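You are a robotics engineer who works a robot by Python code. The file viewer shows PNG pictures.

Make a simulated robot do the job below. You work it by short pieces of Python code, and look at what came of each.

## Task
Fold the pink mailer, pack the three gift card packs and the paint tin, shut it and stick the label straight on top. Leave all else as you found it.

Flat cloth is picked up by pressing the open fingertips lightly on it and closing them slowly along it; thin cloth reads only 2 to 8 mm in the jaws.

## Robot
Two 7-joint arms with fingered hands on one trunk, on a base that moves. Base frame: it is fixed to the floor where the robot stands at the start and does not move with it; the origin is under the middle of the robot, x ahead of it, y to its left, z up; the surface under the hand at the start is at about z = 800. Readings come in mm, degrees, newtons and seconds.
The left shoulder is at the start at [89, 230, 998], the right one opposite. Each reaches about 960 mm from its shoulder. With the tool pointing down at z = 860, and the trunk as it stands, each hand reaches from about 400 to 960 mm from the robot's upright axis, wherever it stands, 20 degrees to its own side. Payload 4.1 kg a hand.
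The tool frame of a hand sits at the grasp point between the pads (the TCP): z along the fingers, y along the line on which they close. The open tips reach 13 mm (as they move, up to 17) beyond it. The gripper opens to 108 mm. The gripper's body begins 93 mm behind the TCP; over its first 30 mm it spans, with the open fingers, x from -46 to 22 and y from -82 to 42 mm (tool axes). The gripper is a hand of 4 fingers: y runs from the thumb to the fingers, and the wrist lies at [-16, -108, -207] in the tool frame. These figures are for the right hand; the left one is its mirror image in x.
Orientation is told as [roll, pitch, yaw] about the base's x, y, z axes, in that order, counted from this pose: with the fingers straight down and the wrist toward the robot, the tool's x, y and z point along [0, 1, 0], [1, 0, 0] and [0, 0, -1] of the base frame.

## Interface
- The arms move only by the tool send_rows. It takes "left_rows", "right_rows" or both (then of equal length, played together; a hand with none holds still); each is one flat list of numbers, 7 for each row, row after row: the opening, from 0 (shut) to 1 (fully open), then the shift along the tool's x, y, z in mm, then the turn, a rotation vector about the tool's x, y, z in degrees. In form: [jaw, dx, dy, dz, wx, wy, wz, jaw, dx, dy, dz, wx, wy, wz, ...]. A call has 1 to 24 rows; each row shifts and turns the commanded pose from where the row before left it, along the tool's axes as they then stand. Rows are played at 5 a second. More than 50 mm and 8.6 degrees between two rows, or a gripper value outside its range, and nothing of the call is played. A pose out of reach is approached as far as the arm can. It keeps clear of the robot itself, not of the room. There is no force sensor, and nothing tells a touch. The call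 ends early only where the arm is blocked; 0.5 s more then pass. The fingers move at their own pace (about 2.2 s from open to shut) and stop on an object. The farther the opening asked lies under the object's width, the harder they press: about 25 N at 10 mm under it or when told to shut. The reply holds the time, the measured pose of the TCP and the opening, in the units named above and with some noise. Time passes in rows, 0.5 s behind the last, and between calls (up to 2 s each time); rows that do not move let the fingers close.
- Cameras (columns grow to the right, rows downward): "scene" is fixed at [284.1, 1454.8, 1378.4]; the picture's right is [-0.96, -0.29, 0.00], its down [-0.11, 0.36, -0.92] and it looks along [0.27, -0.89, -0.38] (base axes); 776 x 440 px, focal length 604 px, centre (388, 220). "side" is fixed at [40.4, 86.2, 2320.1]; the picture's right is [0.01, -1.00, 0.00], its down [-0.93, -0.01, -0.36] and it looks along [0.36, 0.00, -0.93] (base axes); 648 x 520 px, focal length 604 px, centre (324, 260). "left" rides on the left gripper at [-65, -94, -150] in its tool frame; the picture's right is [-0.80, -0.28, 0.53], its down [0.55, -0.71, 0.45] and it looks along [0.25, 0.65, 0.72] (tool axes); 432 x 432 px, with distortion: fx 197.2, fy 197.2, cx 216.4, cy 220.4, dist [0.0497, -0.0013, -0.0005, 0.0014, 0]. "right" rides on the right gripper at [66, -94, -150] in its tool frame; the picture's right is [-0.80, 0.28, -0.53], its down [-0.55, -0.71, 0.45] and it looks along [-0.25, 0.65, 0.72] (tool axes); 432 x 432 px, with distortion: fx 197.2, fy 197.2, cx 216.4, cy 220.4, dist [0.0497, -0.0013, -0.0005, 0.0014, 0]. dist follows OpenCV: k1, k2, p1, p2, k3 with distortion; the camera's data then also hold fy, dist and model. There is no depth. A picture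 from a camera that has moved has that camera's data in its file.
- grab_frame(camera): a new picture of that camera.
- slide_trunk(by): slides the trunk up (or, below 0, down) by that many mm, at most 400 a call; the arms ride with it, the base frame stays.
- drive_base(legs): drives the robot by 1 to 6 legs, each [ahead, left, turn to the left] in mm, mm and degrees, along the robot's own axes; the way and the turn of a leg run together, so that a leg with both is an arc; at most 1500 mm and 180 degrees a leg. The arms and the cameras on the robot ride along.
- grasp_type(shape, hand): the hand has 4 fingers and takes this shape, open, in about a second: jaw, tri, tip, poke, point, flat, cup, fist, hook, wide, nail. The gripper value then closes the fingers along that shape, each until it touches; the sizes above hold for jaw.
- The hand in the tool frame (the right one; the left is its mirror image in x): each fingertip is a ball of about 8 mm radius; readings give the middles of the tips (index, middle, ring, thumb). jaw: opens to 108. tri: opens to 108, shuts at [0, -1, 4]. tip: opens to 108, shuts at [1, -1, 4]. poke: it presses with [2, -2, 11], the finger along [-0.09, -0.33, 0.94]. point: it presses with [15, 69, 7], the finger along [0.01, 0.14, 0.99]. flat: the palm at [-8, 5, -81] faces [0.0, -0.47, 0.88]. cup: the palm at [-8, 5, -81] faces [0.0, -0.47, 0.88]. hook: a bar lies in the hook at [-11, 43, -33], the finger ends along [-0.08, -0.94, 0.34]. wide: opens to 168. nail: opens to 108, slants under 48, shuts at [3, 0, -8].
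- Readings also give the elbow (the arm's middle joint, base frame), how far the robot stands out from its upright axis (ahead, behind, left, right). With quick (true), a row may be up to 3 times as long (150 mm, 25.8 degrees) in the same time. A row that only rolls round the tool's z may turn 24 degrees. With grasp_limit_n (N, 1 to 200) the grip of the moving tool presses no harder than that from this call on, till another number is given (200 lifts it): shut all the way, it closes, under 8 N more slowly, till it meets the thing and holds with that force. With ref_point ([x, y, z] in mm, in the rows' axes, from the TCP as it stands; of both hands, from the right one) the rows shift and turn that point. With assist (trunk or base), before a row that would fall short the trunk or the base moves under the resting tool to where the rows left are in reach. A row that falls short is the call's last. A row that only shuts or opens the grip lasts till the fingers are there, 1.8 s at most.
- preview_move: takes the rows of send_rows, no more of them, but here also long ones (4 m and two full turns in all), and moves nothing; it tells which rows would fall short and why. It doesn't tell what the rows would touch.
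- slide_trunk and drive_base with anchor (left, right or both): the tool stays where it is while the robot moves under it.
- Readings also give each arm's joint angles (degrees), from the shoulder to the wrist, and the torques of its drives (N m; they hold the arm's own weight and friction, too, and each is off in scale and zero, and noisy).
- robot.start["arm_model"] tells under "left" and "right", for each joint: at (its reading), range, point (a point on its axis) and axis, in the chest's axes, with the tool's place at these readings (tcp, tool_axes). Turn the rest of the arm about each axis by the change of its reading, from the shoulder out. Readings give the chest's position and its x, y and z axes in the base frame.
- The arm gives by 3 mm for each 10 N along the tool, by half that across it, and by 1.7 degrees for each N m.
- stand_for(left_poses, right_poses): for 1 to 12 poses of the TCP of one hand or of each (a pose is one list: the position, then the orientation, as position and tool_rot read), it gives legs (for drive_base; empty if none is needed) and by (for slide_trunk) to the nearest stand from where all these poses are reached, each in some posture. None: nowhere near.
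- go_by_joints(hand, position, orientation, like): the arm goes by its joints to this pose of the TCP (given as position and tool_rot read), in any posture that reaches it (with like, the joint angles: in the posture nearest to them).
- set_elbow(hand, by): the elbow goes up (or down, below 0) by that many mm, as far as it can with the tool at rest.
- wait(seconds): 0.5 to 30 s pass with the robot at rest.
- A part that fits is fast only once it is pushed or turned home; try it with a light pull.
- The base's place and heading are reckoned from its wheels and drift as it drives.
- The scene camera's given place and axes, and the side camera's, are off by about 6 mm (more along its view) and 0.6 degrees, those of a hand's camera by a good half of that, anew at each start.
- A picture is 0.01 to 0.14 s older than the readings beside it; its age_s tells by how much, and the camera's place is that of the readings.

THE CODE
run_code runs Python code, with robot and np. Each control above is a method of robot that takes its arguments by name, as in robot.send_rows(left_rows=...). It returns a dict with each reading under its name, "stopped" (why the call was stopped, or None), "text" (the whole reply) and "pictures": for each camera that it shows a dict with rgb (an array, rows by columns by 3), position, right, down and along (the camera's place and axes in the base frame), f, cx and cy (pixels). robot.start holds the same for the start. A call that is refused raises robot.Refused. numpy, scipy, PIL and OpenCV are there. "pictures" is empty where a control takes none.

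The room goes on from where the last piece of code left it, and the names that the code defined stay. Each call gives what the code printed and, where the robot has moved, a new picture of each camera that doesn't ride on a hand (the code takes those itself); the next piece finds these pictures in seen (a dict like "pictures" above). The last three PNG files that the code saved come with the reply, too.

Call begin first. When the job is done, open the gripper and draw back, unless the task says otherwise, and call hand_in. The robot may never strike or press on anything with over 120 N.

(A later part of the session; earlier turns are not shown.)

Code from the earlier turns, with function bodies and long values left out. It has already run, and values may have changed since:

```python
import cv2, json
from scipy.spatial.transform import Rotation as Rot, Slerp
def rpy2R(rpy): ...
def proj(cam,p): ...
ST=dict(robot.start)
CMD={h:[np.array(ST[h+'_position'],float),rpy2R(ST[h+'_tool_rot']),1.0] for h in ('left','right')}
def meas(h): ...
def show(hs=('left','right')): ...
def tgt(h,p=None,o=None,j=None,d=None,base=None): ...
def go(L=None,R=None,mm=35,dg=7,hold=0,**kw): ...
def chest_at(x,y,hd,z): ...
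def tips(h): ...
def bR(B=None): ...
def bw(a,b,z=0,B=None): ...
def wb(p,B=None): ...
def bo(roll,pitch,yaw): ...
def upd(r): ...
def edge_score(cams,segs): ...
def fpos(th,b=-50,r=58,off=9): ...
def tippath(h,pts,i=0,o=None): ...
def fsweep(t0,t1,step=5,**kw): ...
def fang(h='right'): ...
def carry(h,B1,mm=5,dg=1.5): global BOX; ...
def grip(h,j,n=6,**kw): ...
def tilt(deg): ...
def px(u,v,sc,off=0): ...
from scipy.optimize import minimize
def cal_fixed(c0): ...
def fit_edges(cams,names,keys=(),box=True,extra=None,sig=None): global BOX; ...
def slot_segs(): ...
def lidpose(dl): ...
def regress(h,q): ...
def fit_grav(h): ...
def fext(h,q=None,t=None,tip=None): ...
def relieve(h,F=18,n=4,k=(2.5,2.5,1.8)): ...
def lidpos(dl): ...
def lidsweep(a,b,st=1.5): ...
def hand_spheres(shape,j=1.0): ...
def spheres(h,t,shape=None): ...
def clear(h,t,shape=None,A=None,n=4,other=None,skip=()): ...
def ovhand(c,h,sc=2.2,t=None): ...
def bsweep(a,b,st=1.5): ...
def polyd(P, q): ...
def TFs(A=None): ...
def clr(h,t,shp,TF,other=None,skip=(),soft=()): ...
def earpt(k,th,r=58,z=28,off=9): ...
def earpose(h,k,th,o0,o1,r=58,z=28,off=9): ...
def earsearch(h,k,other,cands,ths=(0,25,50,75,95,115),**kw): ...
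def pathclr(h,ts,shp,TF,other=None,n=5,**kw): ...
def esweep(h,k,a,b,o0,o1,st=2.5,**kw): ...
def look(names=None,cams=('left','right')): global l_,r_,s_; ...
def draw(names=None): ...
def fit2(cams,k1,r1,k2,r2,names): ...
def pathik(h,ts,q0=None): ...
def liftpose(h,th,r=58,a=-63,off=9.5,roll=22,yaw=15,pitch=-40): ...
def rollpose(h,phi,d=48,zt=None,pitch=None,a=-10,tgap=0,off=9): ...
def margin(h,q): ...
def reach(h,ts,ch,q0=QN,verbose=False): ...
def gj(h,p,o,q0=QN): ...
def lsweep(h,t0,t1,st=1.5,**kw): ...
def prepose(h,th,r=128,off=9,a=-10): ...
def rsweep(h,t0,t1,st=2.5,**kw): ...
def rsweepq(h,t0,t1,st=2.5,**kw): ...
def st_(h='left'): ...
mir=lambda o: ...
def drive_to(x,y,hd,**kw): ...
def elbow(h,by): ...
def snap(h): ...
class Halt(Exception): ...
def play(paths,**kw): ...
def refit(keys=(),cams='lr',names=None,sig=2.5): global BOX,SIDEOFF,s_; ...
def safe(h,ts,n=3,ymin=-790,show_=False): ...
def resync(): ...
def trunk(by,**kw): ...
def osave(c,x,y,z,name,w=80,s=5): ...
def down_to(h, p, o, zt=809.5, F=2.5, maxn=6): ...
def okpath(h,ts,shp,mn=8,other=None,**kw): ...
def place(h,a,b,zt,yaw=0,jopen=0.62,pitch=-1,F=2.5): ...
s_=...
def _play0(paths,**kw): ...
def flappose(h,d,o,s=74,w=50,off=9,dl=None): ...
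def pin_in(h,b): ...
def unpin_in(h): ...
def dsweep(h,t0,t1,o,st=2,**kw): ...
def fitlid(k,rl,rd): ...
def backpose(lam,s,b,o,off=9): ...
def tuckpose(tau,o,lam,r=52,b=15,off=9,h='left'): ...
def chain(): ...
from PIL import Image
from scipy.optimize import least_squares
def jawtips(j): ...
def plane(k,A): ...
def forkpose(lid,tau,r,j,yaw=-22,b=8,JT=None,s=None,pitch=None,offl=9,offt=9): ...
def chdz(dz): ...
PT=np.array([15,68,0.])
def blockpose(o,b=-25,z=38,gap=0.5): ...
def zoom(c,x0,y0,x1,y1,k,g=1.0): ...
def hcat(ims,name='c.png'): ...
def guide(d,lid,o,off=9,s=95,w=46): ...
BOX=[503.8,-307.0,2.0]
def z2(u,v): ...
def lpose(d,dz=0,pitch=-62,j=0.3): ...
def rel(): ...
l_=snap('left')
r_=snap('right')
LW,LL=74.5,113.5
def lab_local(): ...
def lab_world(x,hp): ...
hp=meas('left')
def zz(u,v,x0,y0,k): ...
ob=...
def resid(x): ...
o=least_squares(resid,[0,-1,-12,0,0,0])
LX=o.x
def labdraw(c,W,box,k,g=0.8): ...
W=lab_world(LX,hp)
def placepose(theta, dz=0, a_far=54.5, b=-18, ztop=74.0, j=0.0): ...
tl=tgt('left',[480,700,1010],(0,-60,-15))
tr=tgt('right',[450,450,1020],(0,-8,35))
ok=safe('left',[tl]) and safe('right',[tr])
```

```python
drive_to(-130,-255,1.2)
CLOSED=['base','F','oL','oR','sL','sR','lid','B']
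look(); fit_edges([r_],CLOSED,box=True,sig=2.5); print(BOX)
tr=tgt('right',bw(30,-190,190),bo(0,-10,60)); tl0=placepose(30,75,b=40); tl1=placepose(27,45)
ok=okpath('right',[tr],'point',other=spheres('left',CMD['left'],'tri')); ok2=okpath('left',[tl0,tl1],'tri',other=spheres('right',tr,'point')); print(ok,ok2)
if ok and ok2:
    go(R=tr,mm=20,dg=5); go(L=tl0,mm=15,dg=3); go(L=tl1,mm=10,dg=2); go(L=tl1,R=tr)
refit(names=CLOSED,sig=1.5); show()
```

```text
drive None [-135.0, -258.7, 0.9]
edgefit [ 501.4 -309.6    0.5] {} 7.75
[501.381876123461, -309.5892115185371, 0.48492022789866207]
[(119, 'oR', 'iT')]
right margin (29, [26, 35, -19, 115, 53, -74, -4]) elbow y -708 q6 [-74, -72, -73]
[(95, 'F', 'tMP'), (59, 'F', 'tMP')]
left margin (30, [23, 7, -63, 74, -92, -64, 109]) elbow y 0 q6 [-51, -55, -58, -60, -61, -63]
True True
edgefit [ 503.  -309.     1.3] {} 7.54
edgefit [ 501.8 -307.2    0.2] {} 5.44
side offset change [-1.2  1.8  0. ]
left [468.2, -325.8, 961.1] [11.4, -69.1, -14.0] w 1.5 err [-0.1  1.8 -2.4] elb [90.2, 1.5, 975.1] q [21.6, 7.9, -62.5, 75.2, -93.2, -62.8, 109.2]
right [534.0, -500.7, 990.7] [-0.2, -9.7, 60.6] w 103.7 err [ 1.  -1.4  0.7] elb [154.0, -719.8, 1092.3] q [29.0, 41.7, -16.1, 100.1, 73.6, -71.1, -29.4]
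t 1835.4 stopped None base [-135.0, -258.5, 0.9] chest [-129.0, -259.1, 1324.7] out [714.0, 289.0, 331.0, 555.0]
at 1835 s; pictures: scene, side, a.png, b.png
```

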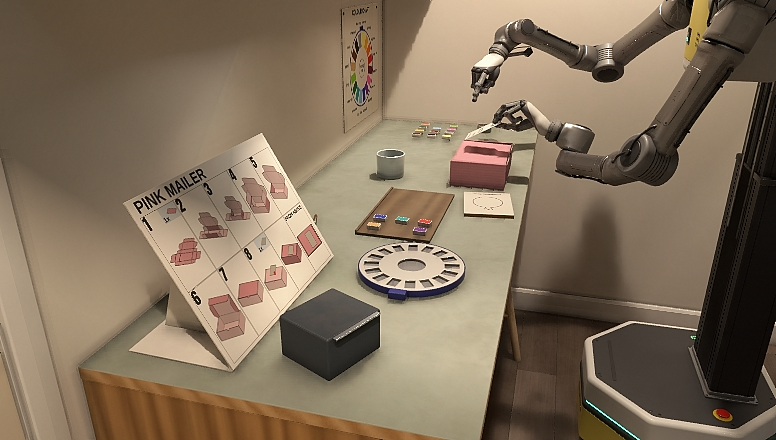

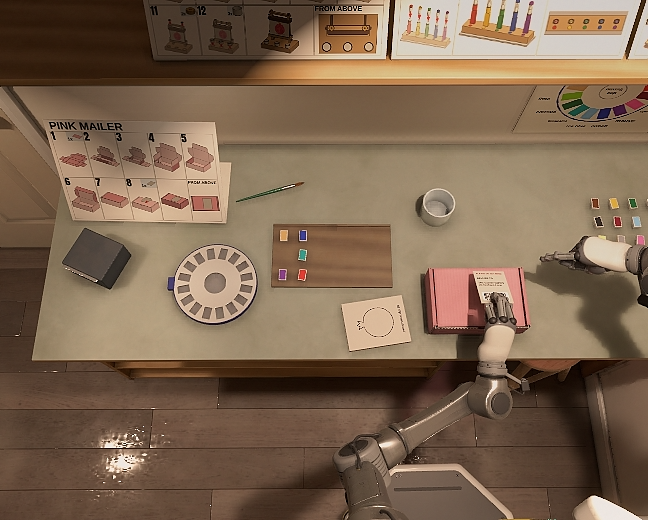

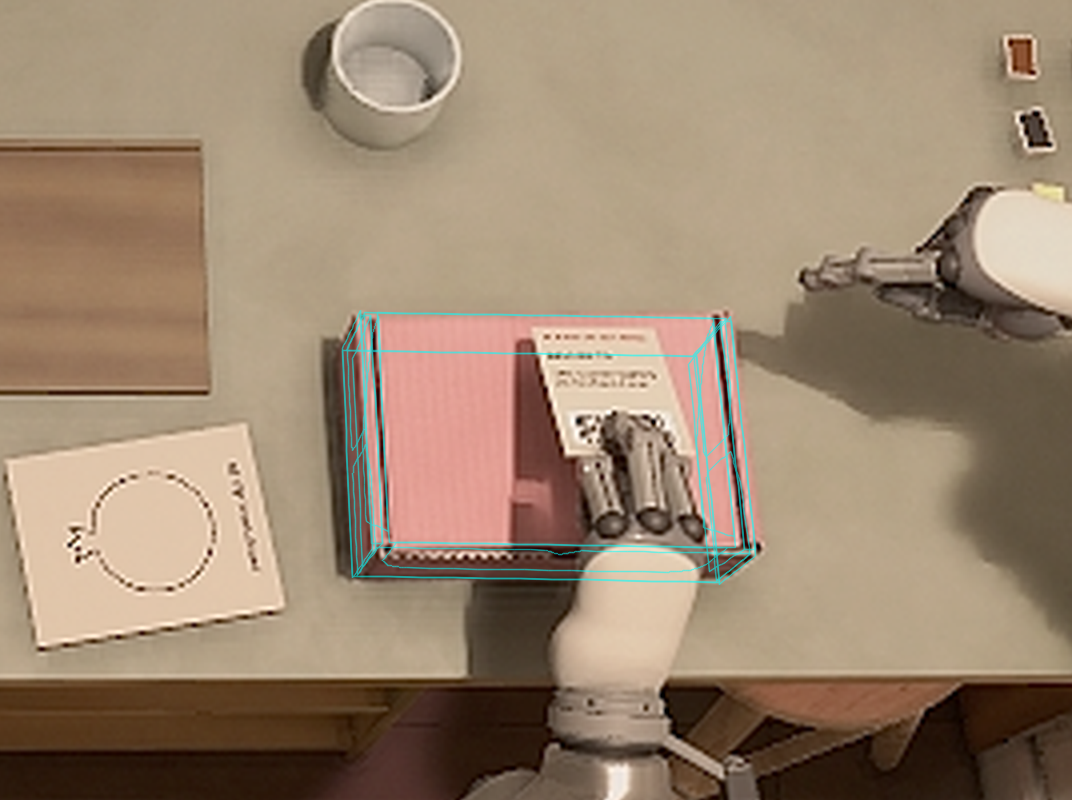

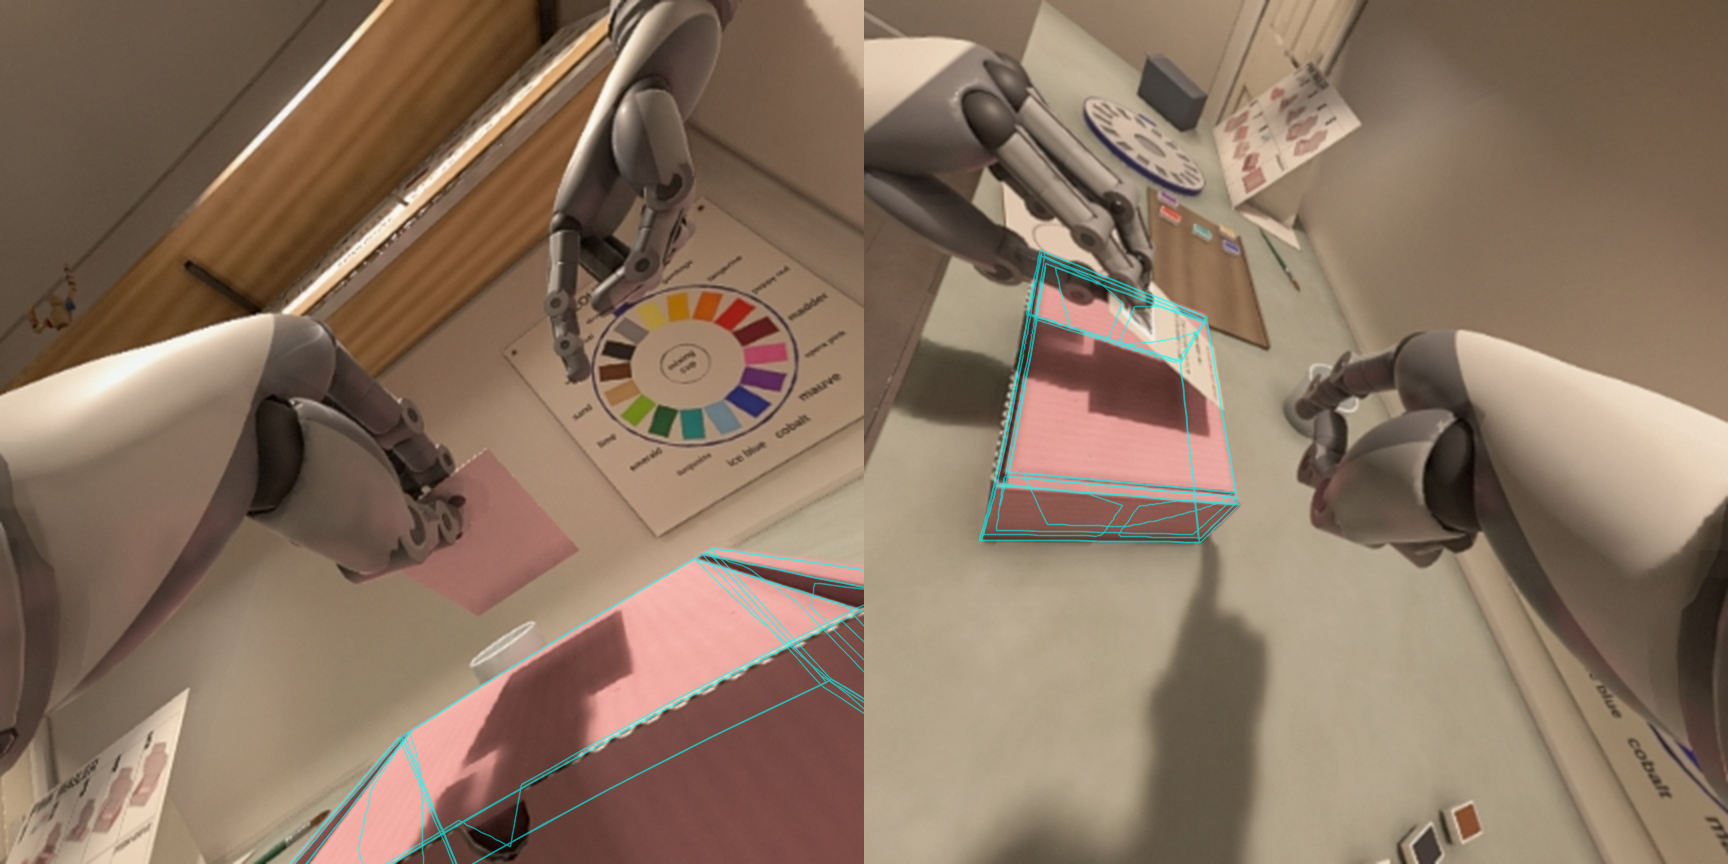

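```python
def fitlabel(cams,x0,hp,edges=((0,1),(1,2),(2,3),(3,0)),sig=1.0):
    def sc(x):
        W=lab_world(x,hp); Rl=Rot.from_rotvec(np.radians(x[3:6])).as_matrix(); d=(np.array([0,-0.7,3.])-x[:3])@Rl[:,1]
        return -edge_score(cams,[(W[i],W[j]) for i,j in edges])+2e-4*d*d
    rng=np.random.default_rng(1); cand=sorted([(sc(x),tuple(x)) for x in [np.array(x0)]+list(x0+rng.normal(0,sig,(200,6)))])[:4]; best=None
    for s0,xx in cand:
        o=minimize(sc,xx,method='Nelder-Mead',options=dict(initial_simplex=np.array(xx)+np.vstack([np.zeros(6),np.eye(6)*0.8]),xatol=.05,fatol=1e-6,maxfev=500))
        if best is None or o.fun<best.fun: best=o
    return best.x,-best.fun*100
hp=meas('left')
ob=[(l_,1,z2(486,449)),(l_,2,z2(578,549)),(l_,3,z2(481,615)),(r_,2,z2(1221-864,408))]
o=least_squares(resid,LX); print(o.x.round(1),o.fun.round(1))
x1,s1=fitlabel([l_,r_],o.x,hp); print(x1.round(1),s1)
x2,s2=fitlabel([l_,r_,s_],o.x,hp); print(x2.round(1),s2)
def labrep(x,hp):
    W=np.array([wb(p) for p in lab_world(x,hp)]); e=W[3]-W[2]; l=(W[2]+W[3]-W[0]-W[1])/2
    print('far mid',((W[2]+W[3])/2).round(1),'far-edge yaw %.1f roll %.1f | axis yaw %.1f tilt %.1f'%(np.degrees(np.arctan2(-e[0],e[1])),np.degrees(np.arcsin(e[2]/LW)),np.degrees(np.arctan2(l[1],l[0])),np.degrees(np.arcsin(-l[2]/LL))))
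for x in (o.x,x1,x2): labrep(x,hp)
W=lab_world(x1,hp)
hcat([labdraw(l_,W,(150,190,320,330),5),labdraw(r_,W,(90,110,210,230),5),labdraw(s_,W,(460,255,530,320),8)])
```

```text
[  0.7   0.6 -12.7   8.6   0.3  -5.7] [-0.5 -0.3 -0.1  0.1 -0.9  0.   0.6  1.9  0.7]
[  0.1   0.7 -12.3   8.4   1.   -5.4] 6.840753765572019
[  0.    1.8 -10.    8.6   1.1  -5.7] 7.448300695749234
far mid [ 53.9 -19.8 111.1] far-edge yaw -0.9 roll -1.0 | axis yaw -1.4 tilt 29.0
far mid [ 54.5 -19.2 111.3] far-edge yaw -0.4 roll -0.5 | axis yaw -0.7 tilt 28.8
far mid [ 56.9 -19.3 111.3] far-edge yaw -0.2 roll -0.7 | axis yaw -0.5 tilt 29.0
at 1835 s; pictures: none, as the robot has not moved
```

```python
LX=(x1*2+x2)/3
tl=placepose(25,9,a_far=55,b=-17)
oP=(0,-12,62)
def presspose(a,b,z,o=None):
    R=rpy2R(bo(*(o or oP))); return [bw(a,b,z)-R@PT,R,CMD['right'][2]]
tp=presspose(52,-17,125)
print(okpath('right',[tp],'point',other=spheres('left',tl,'tri')),clr('right',presspose(48,-17,84),'point',TFs(),spheres('left',placepose(25),'tri'),skip=[('lid','iT')]))
go(L=tl,mm=5,dg=1); go(R=tp,mm=15,dg=4); go(L=tl,R=tp)
look(); fit_edges([l_,r_],CLOSED,box=True,sig=1.0); hp=meas('left')
x1,s1=fitlabel([l_,r_],LX,hp); print(x1.round(1),s1); labrep(x1,hp)
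W=lab_world(x1,hp); show()
hcat([labdraw(l_,W,(150,190,350,370),4),labdraw(r_,W,(60,90,260,270),4)],'d.png'); hcat([labdraw(s_,W,(415,245,545,345),8)],'e.png')
```

```text
[(42, 'lid', 'iT')]
right margin (45, [29, 38, -19, 99, 70, -68, -29]) elbow y -698 q6 [-68, -65, -62]
True (np.float64(19.504293295476955), 'lid', 'iDIP')
edgefit [ 501.2 -309.2    0. ] {} 3.9
[  1.9  -0.  -13.    7.7   0.8  -4.7] 8.548862626025333
far mid [ 53.  -14.4  82.9] far-edge yaw -0.1 roll 0.8 | axis yaw 0.2 tilt 24.3
left [463.1, -326.2, 925.7] [16.7, -72.6, -18.5] w 0.8 err [-1.6 -1.6 -1. ] elb [91.5, -5.5, 975.3] q [22.4, 6.7, -65.0, 65.5, -99.3, -68.1, 118.3]
right [534.3, -390.0, 910.2] [0.2, -12.1, 62.0] w 103.7 err [-1.8 -0.2 -0.7] elb [156.7, -646.2, 1044.7] q [28.4, 29.5, -24.1, 95.1, 63.0, -63.2, -29.9]
t 1843.1 stopped None base [-135.0, -258.5, 0.9] chest [-128.8, -258.3, 1324.7] out [716.0, 289.0, 324.0, 482.0]
at 1843 s; pictures: scene, side, b.png, d.png, e.png
```

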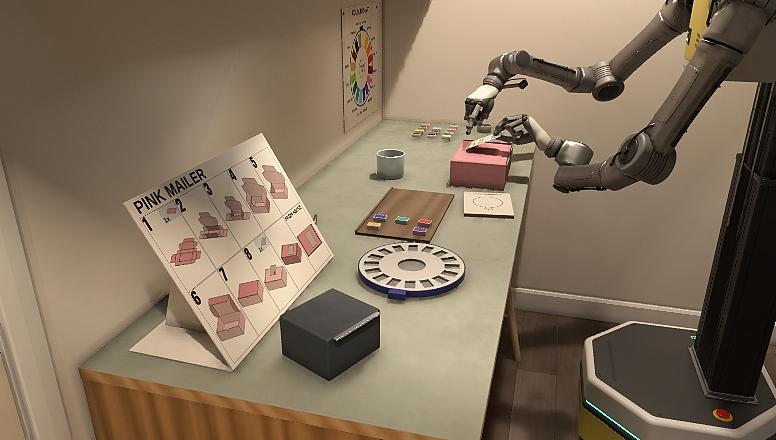

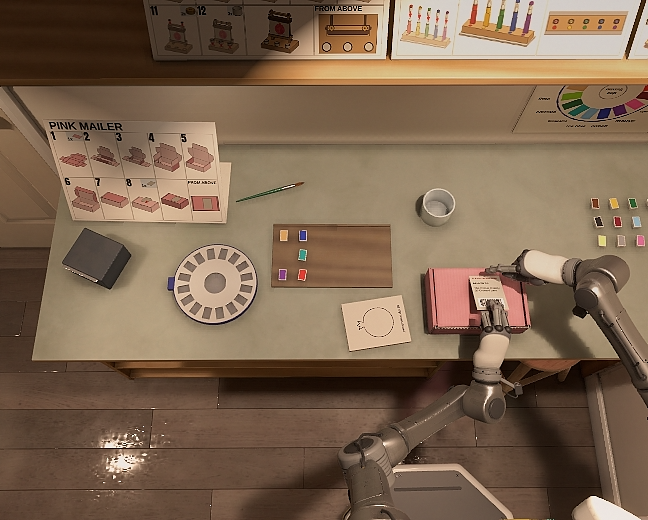

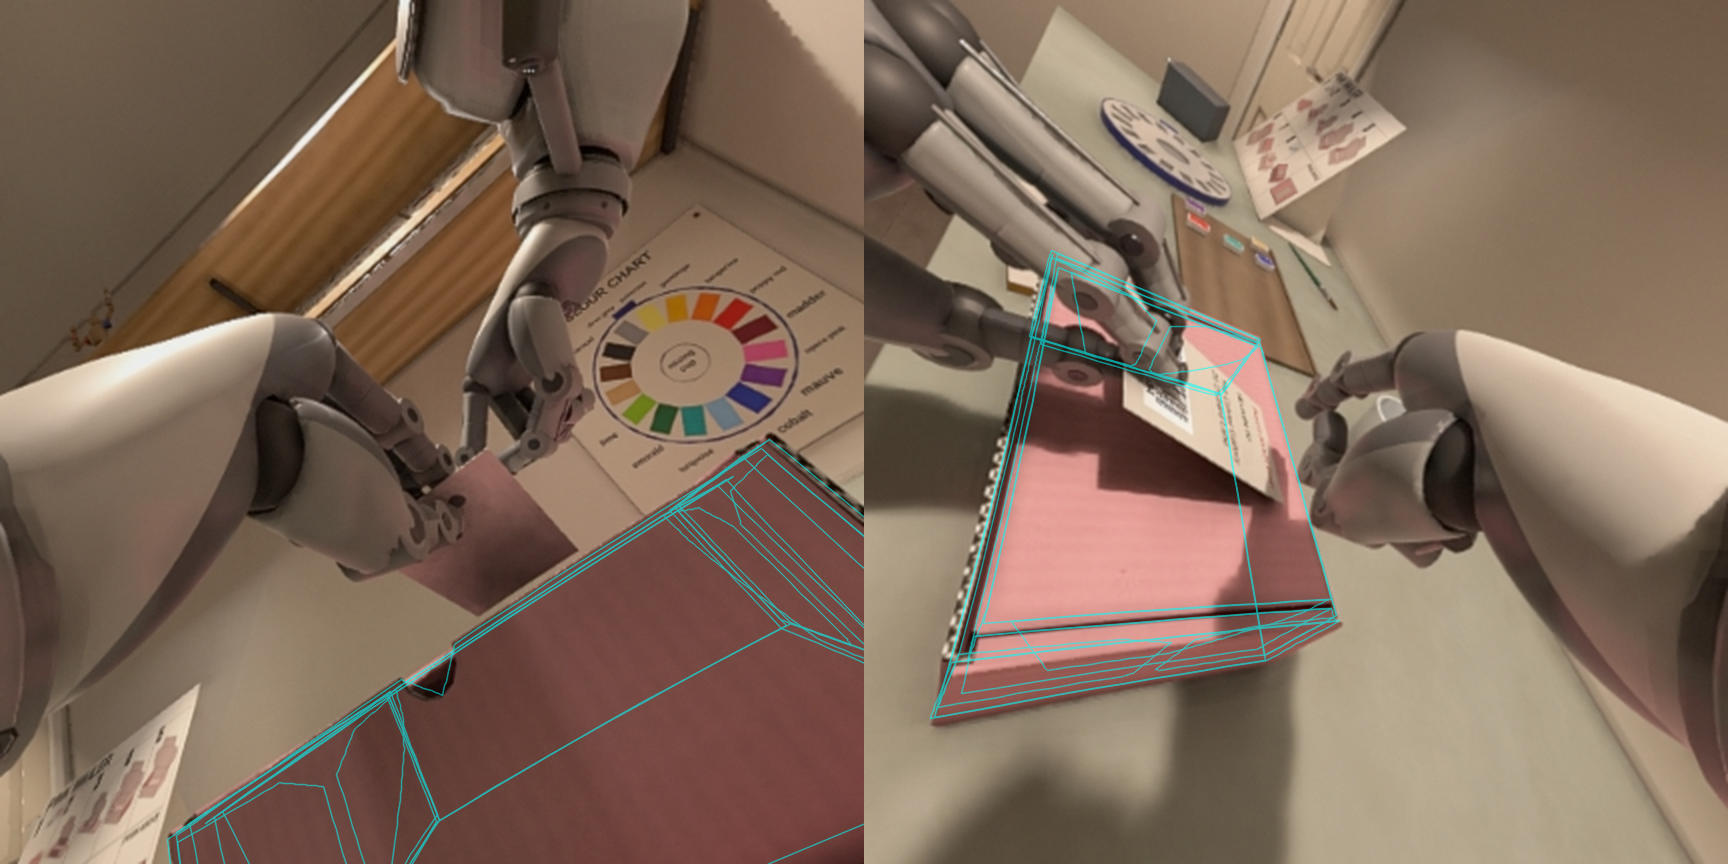

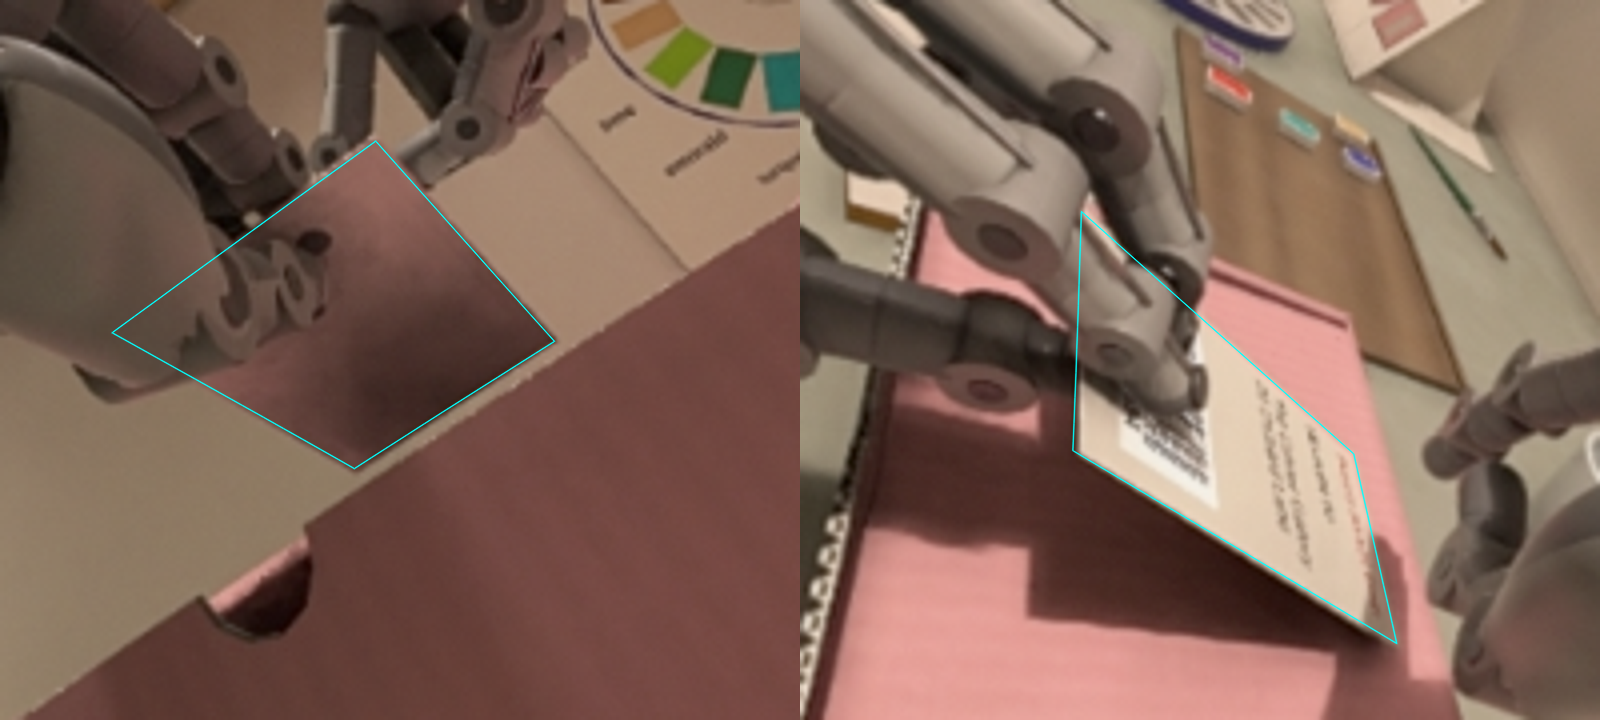

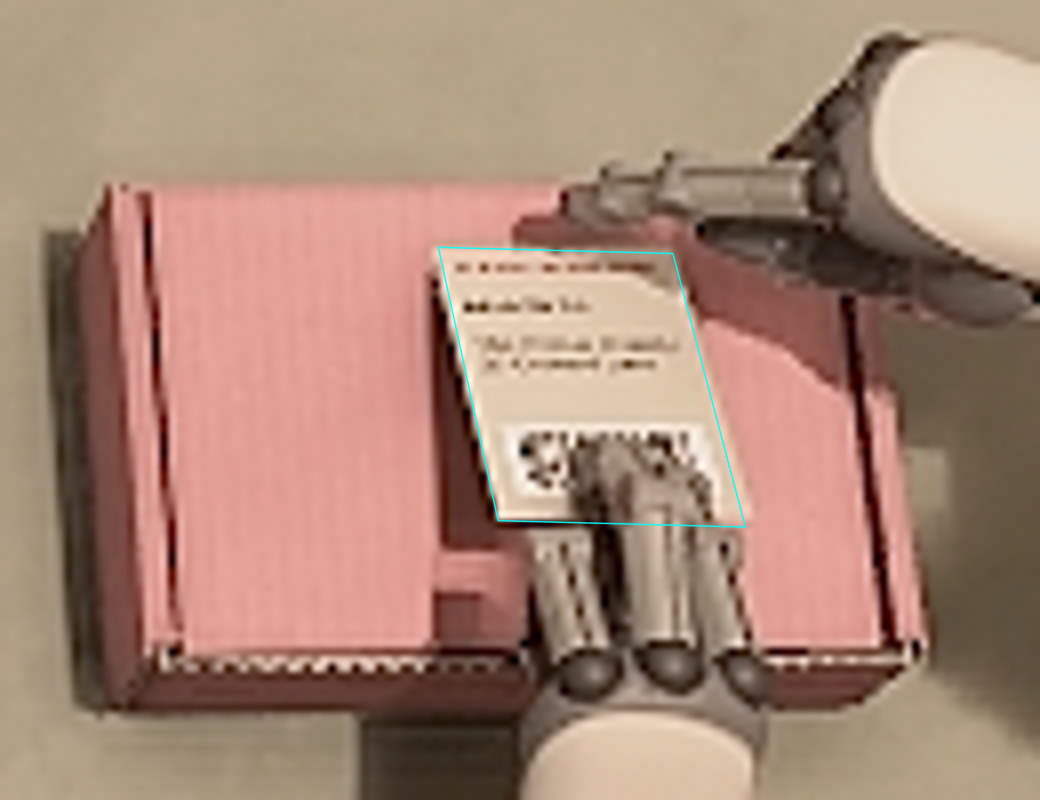

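```python
LX=(x1*2+LX)/3
Rl=Rot.from_rotvec(np.radians(LX[3:6])).as_matrix()
PV=np.array([0,-0.7,3.]); dpin=LL-(PV-LX[:3])@Rl[:,2]; bpin=(PV-LX[:3])@Rl[:,0]; print(dpin,bpin)
AF,BF,ZF=56.0,-17.5,75.0
def yawed(t,dy,c):
    Q=Rot.from_euler('z',dy,degrees=True).as_matrix(); return [Q@(t[0]-c)+c,Q@t[1],t[2]]
def laypose(theta,extra,dz=0,j=0.0):
    t=placepose(theta,dz,a_far=AF,b=BF,ztop=ZF,j=j)
    pv=t[0]+t[1]@PV; Q=Rot.from_rotvec(bR()[:,1]*np.radians(extra)).as_matrix()
    return yawed([Q@(t[0]-pv)+pv,Q@t[1],j],0.6,bw(AF,BF,0))
for th,ex in ((24.5,0),(18,14),(11,29)):
    t=laypose(th,ex); print(th,ex,np.round(wb(t[0]),1),np.round(t[1][:,2],2),clr('left',t,'tri',TFs(),spheres('right',CMD['right'],'point')))
print(safe('left',[laypose(24.5,0),laypose(11,29)]))
go(L=laypose(24.5,0,6),mm=2); go(L=laypose(24.5,0,6)); go(L=laypose(24.5,0,-0.5),mm=1.2)
look(); hp=meas('left'); xa,sa=fitlabel([l_,r_],LX,hp); print(xa.round(1),sa); labrep(xa,hp); W=lab_world(xa,hp)
hcat([labdraw(l_,W,(150,190,350,370),4),labdraw(r_,W,(60,90,260,270),4)],'d.png'); hcat([labdraw(s_,W,(415,245,545,345),8)],'e.png')
```

```text
97.99077324048204 -1.5256276224731242
24.5 0 [-35.4 -20.  118.1] [ 1.  -0.  -0.3] (np.float64(18.47272609142676), 'lid', 'tIP')
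18 14 [-39.3 -20.  108.1] [ 0.9 -0.  -0.4] (np.float64(11.410499855917163), 'F', 'tIP')
11 29 [-42.2 -20.   96.9] [ 0.8 -0.  -0.5] (np.float64(3.968804203782611), 'F', 'tIP')
left margin (28, [18, 5, -62, 72, -86, -59, 106]) elbow y -18 q6 [-68, -68, -69, -65, -62, -59]
True
[  2.1   0.1 -13.7   6.8   0.9  -4.5] 6.884236229720403
far mid [ 55.5 -19.1  76.2] far-edge yaw 0.3 roll 0.2 | axis yaw 0.3 tilt 23.2
at 1847 s; pictures: scene, side, b.png, d.png, e.png
```

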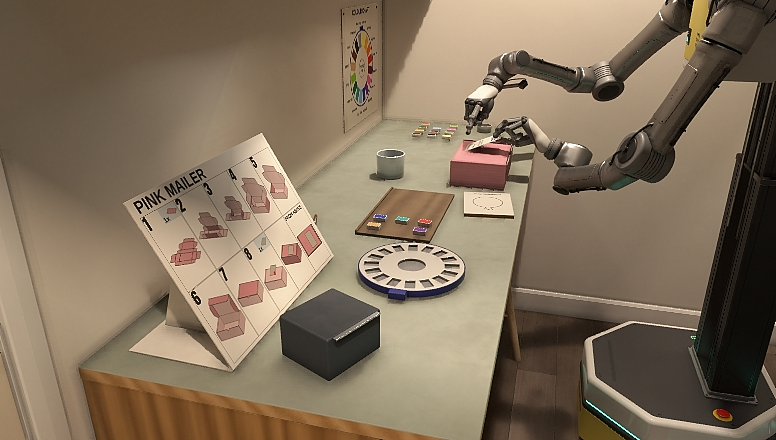

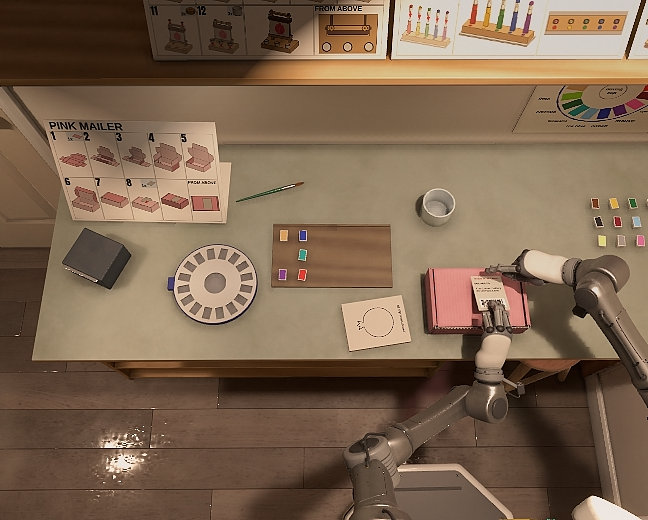

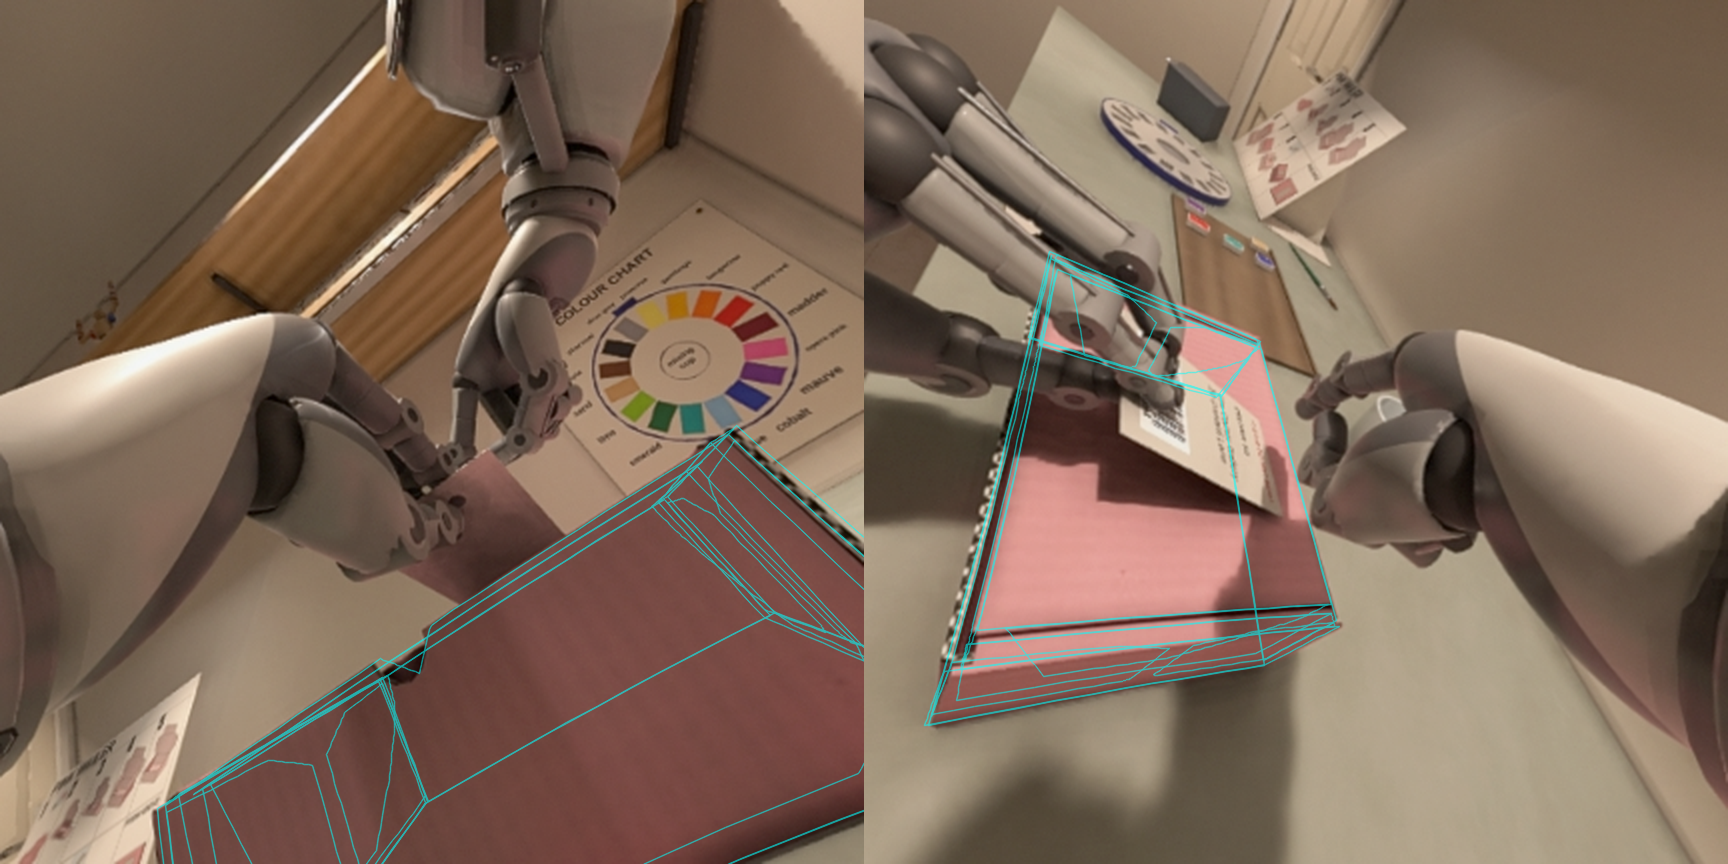

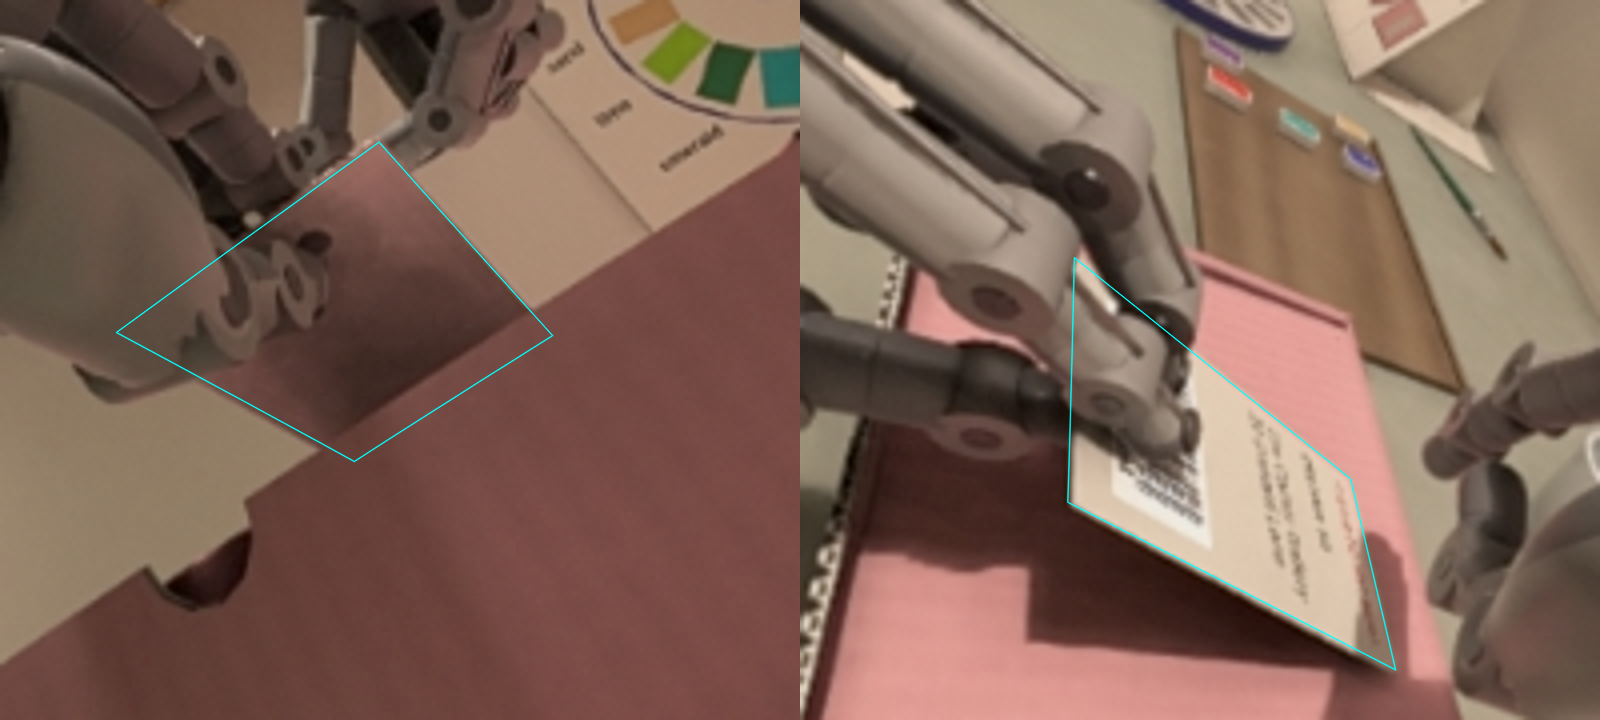

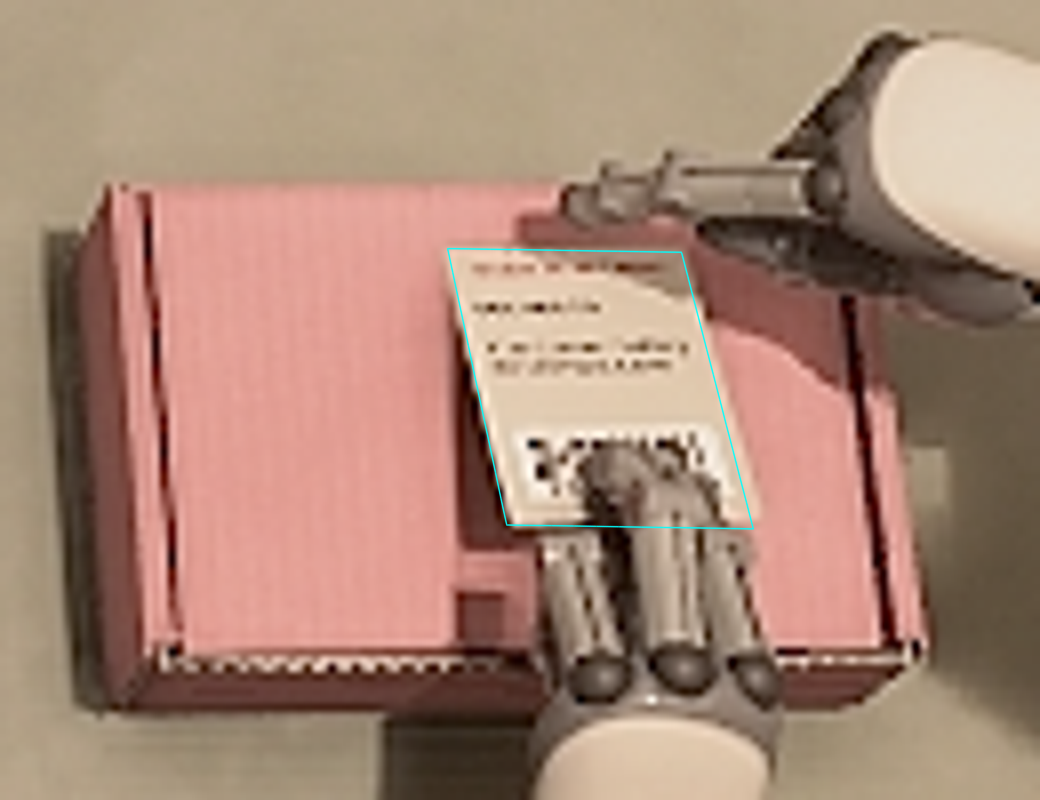

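```python
P=[laypose(23.5-12*u,29*u-1*(1-u)) for u in np.linspace(0,1,21)[1:]]
play({'left':P}); go(L=P[-1])
print(fext('left').round(1),ST['left_gripper_width'],[wb(p).round(1) for p in tips('left')])
look(); hp=meas('left')
# label pose in the world, far edge on the lid
def worldlabel(x):  # a_far,b,yaw,theta,zfar
    th=np.radians(x[3]); zl=np.array([np.cos(th),0,-np.sin(th)]); xl=np.array([0,1.,0]); Rw=bR()@Rot.from_euler('z',x[2],degrees=True).as_matrix()@np.stack([xl,np.cross(zl,xl),zl],1)
    return lab_local()@Rw.T+bw(x[0],x[1],x[4])-Rw[:,2]*LL
def fitworld(cams,x0,free=(0,1,2,3,4),sig=1.5):
    free=list(free); x0=np.array(x0,float)
    def sc(y):
        x=x0.copy(); x[free]=y; W=worldlabel(x); return -edge_score(cams,[(W[i],W[(i+1)%4]) for i in range(4)])
    rng=np.random.default_rng(1); n=len(free); cand=sorted([(sc(y),tuple(y)) for y in [x0[free]]+list(x0[free]+rng.normal(0,sig,(250,n)))])[:4]; best=None
    for s0,yy in cand:
        o=minimize(sc,yy,method='Nelder-Mead',options=dict(initial_simplex=np.array(yy)+np.vstack([np.zeros(n),np.eye(n)*0.8]),xatol=.05,fatol=1e-6,maxfev=400))
        if best is None or o.fun<best.fun: best=o
    x=x0.copy(); x[free]=best.x; print('label a_far,b,yaw,tilt,z',x.round(1),round(-best.fun*100,1)); return x
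XW=fitworld([l_,r_],[56,-19,0.3,11.5,76]); W=worldlabel(XW); show()
hcat([labdraw(l_,W,(150,170,350,350),4),labdraw(r_,W,(60,110,260,290),4)],'d.png'); hcat([labdraw(s_,W,(415,245,545,345),8)],'e.png')
```

```text
[-2.4  1.6  2.1] 1.4 [array([-36.5, -30.4, 100.4]), array([-36.4,  -9.5, 100.8]), array([-101.6,    8.2,  133.5]), array([-44.6, -19.5,  90.1])]
label a_far,b,yaw,tilt,z [ 55.6 -17.7   0.4  11.4  75.3] 6.9
left [459.2, -328.6, 897.7] [6.2, -57.2, -8.4] w 1.4 err [-0.   0.7 -0. ] elb [67.2, -12.3, 965.4] q [18.0, 5.3, -61.7, 72.6, -85.5, -59.2, 105.5]
right [534.3, -389.8, 910.2] [0.2, -12.0, 62.1] w 103.7 err [-1.8  0.  -0.7] elb [160.2, -649.4, 1046.3] q [28.4, 29.4, -24.1, 94.9, 63.0, -63.1, -30.0]
t 1851.9 stopped None base [-135.0, -258.5, 0.9] chest [-129.3, -258.4, 1325.9] out [716.0, 289.0, 318.0, 482.0]
at 1852 s; pictures: scene, side, b.png, d.png, e.png
```

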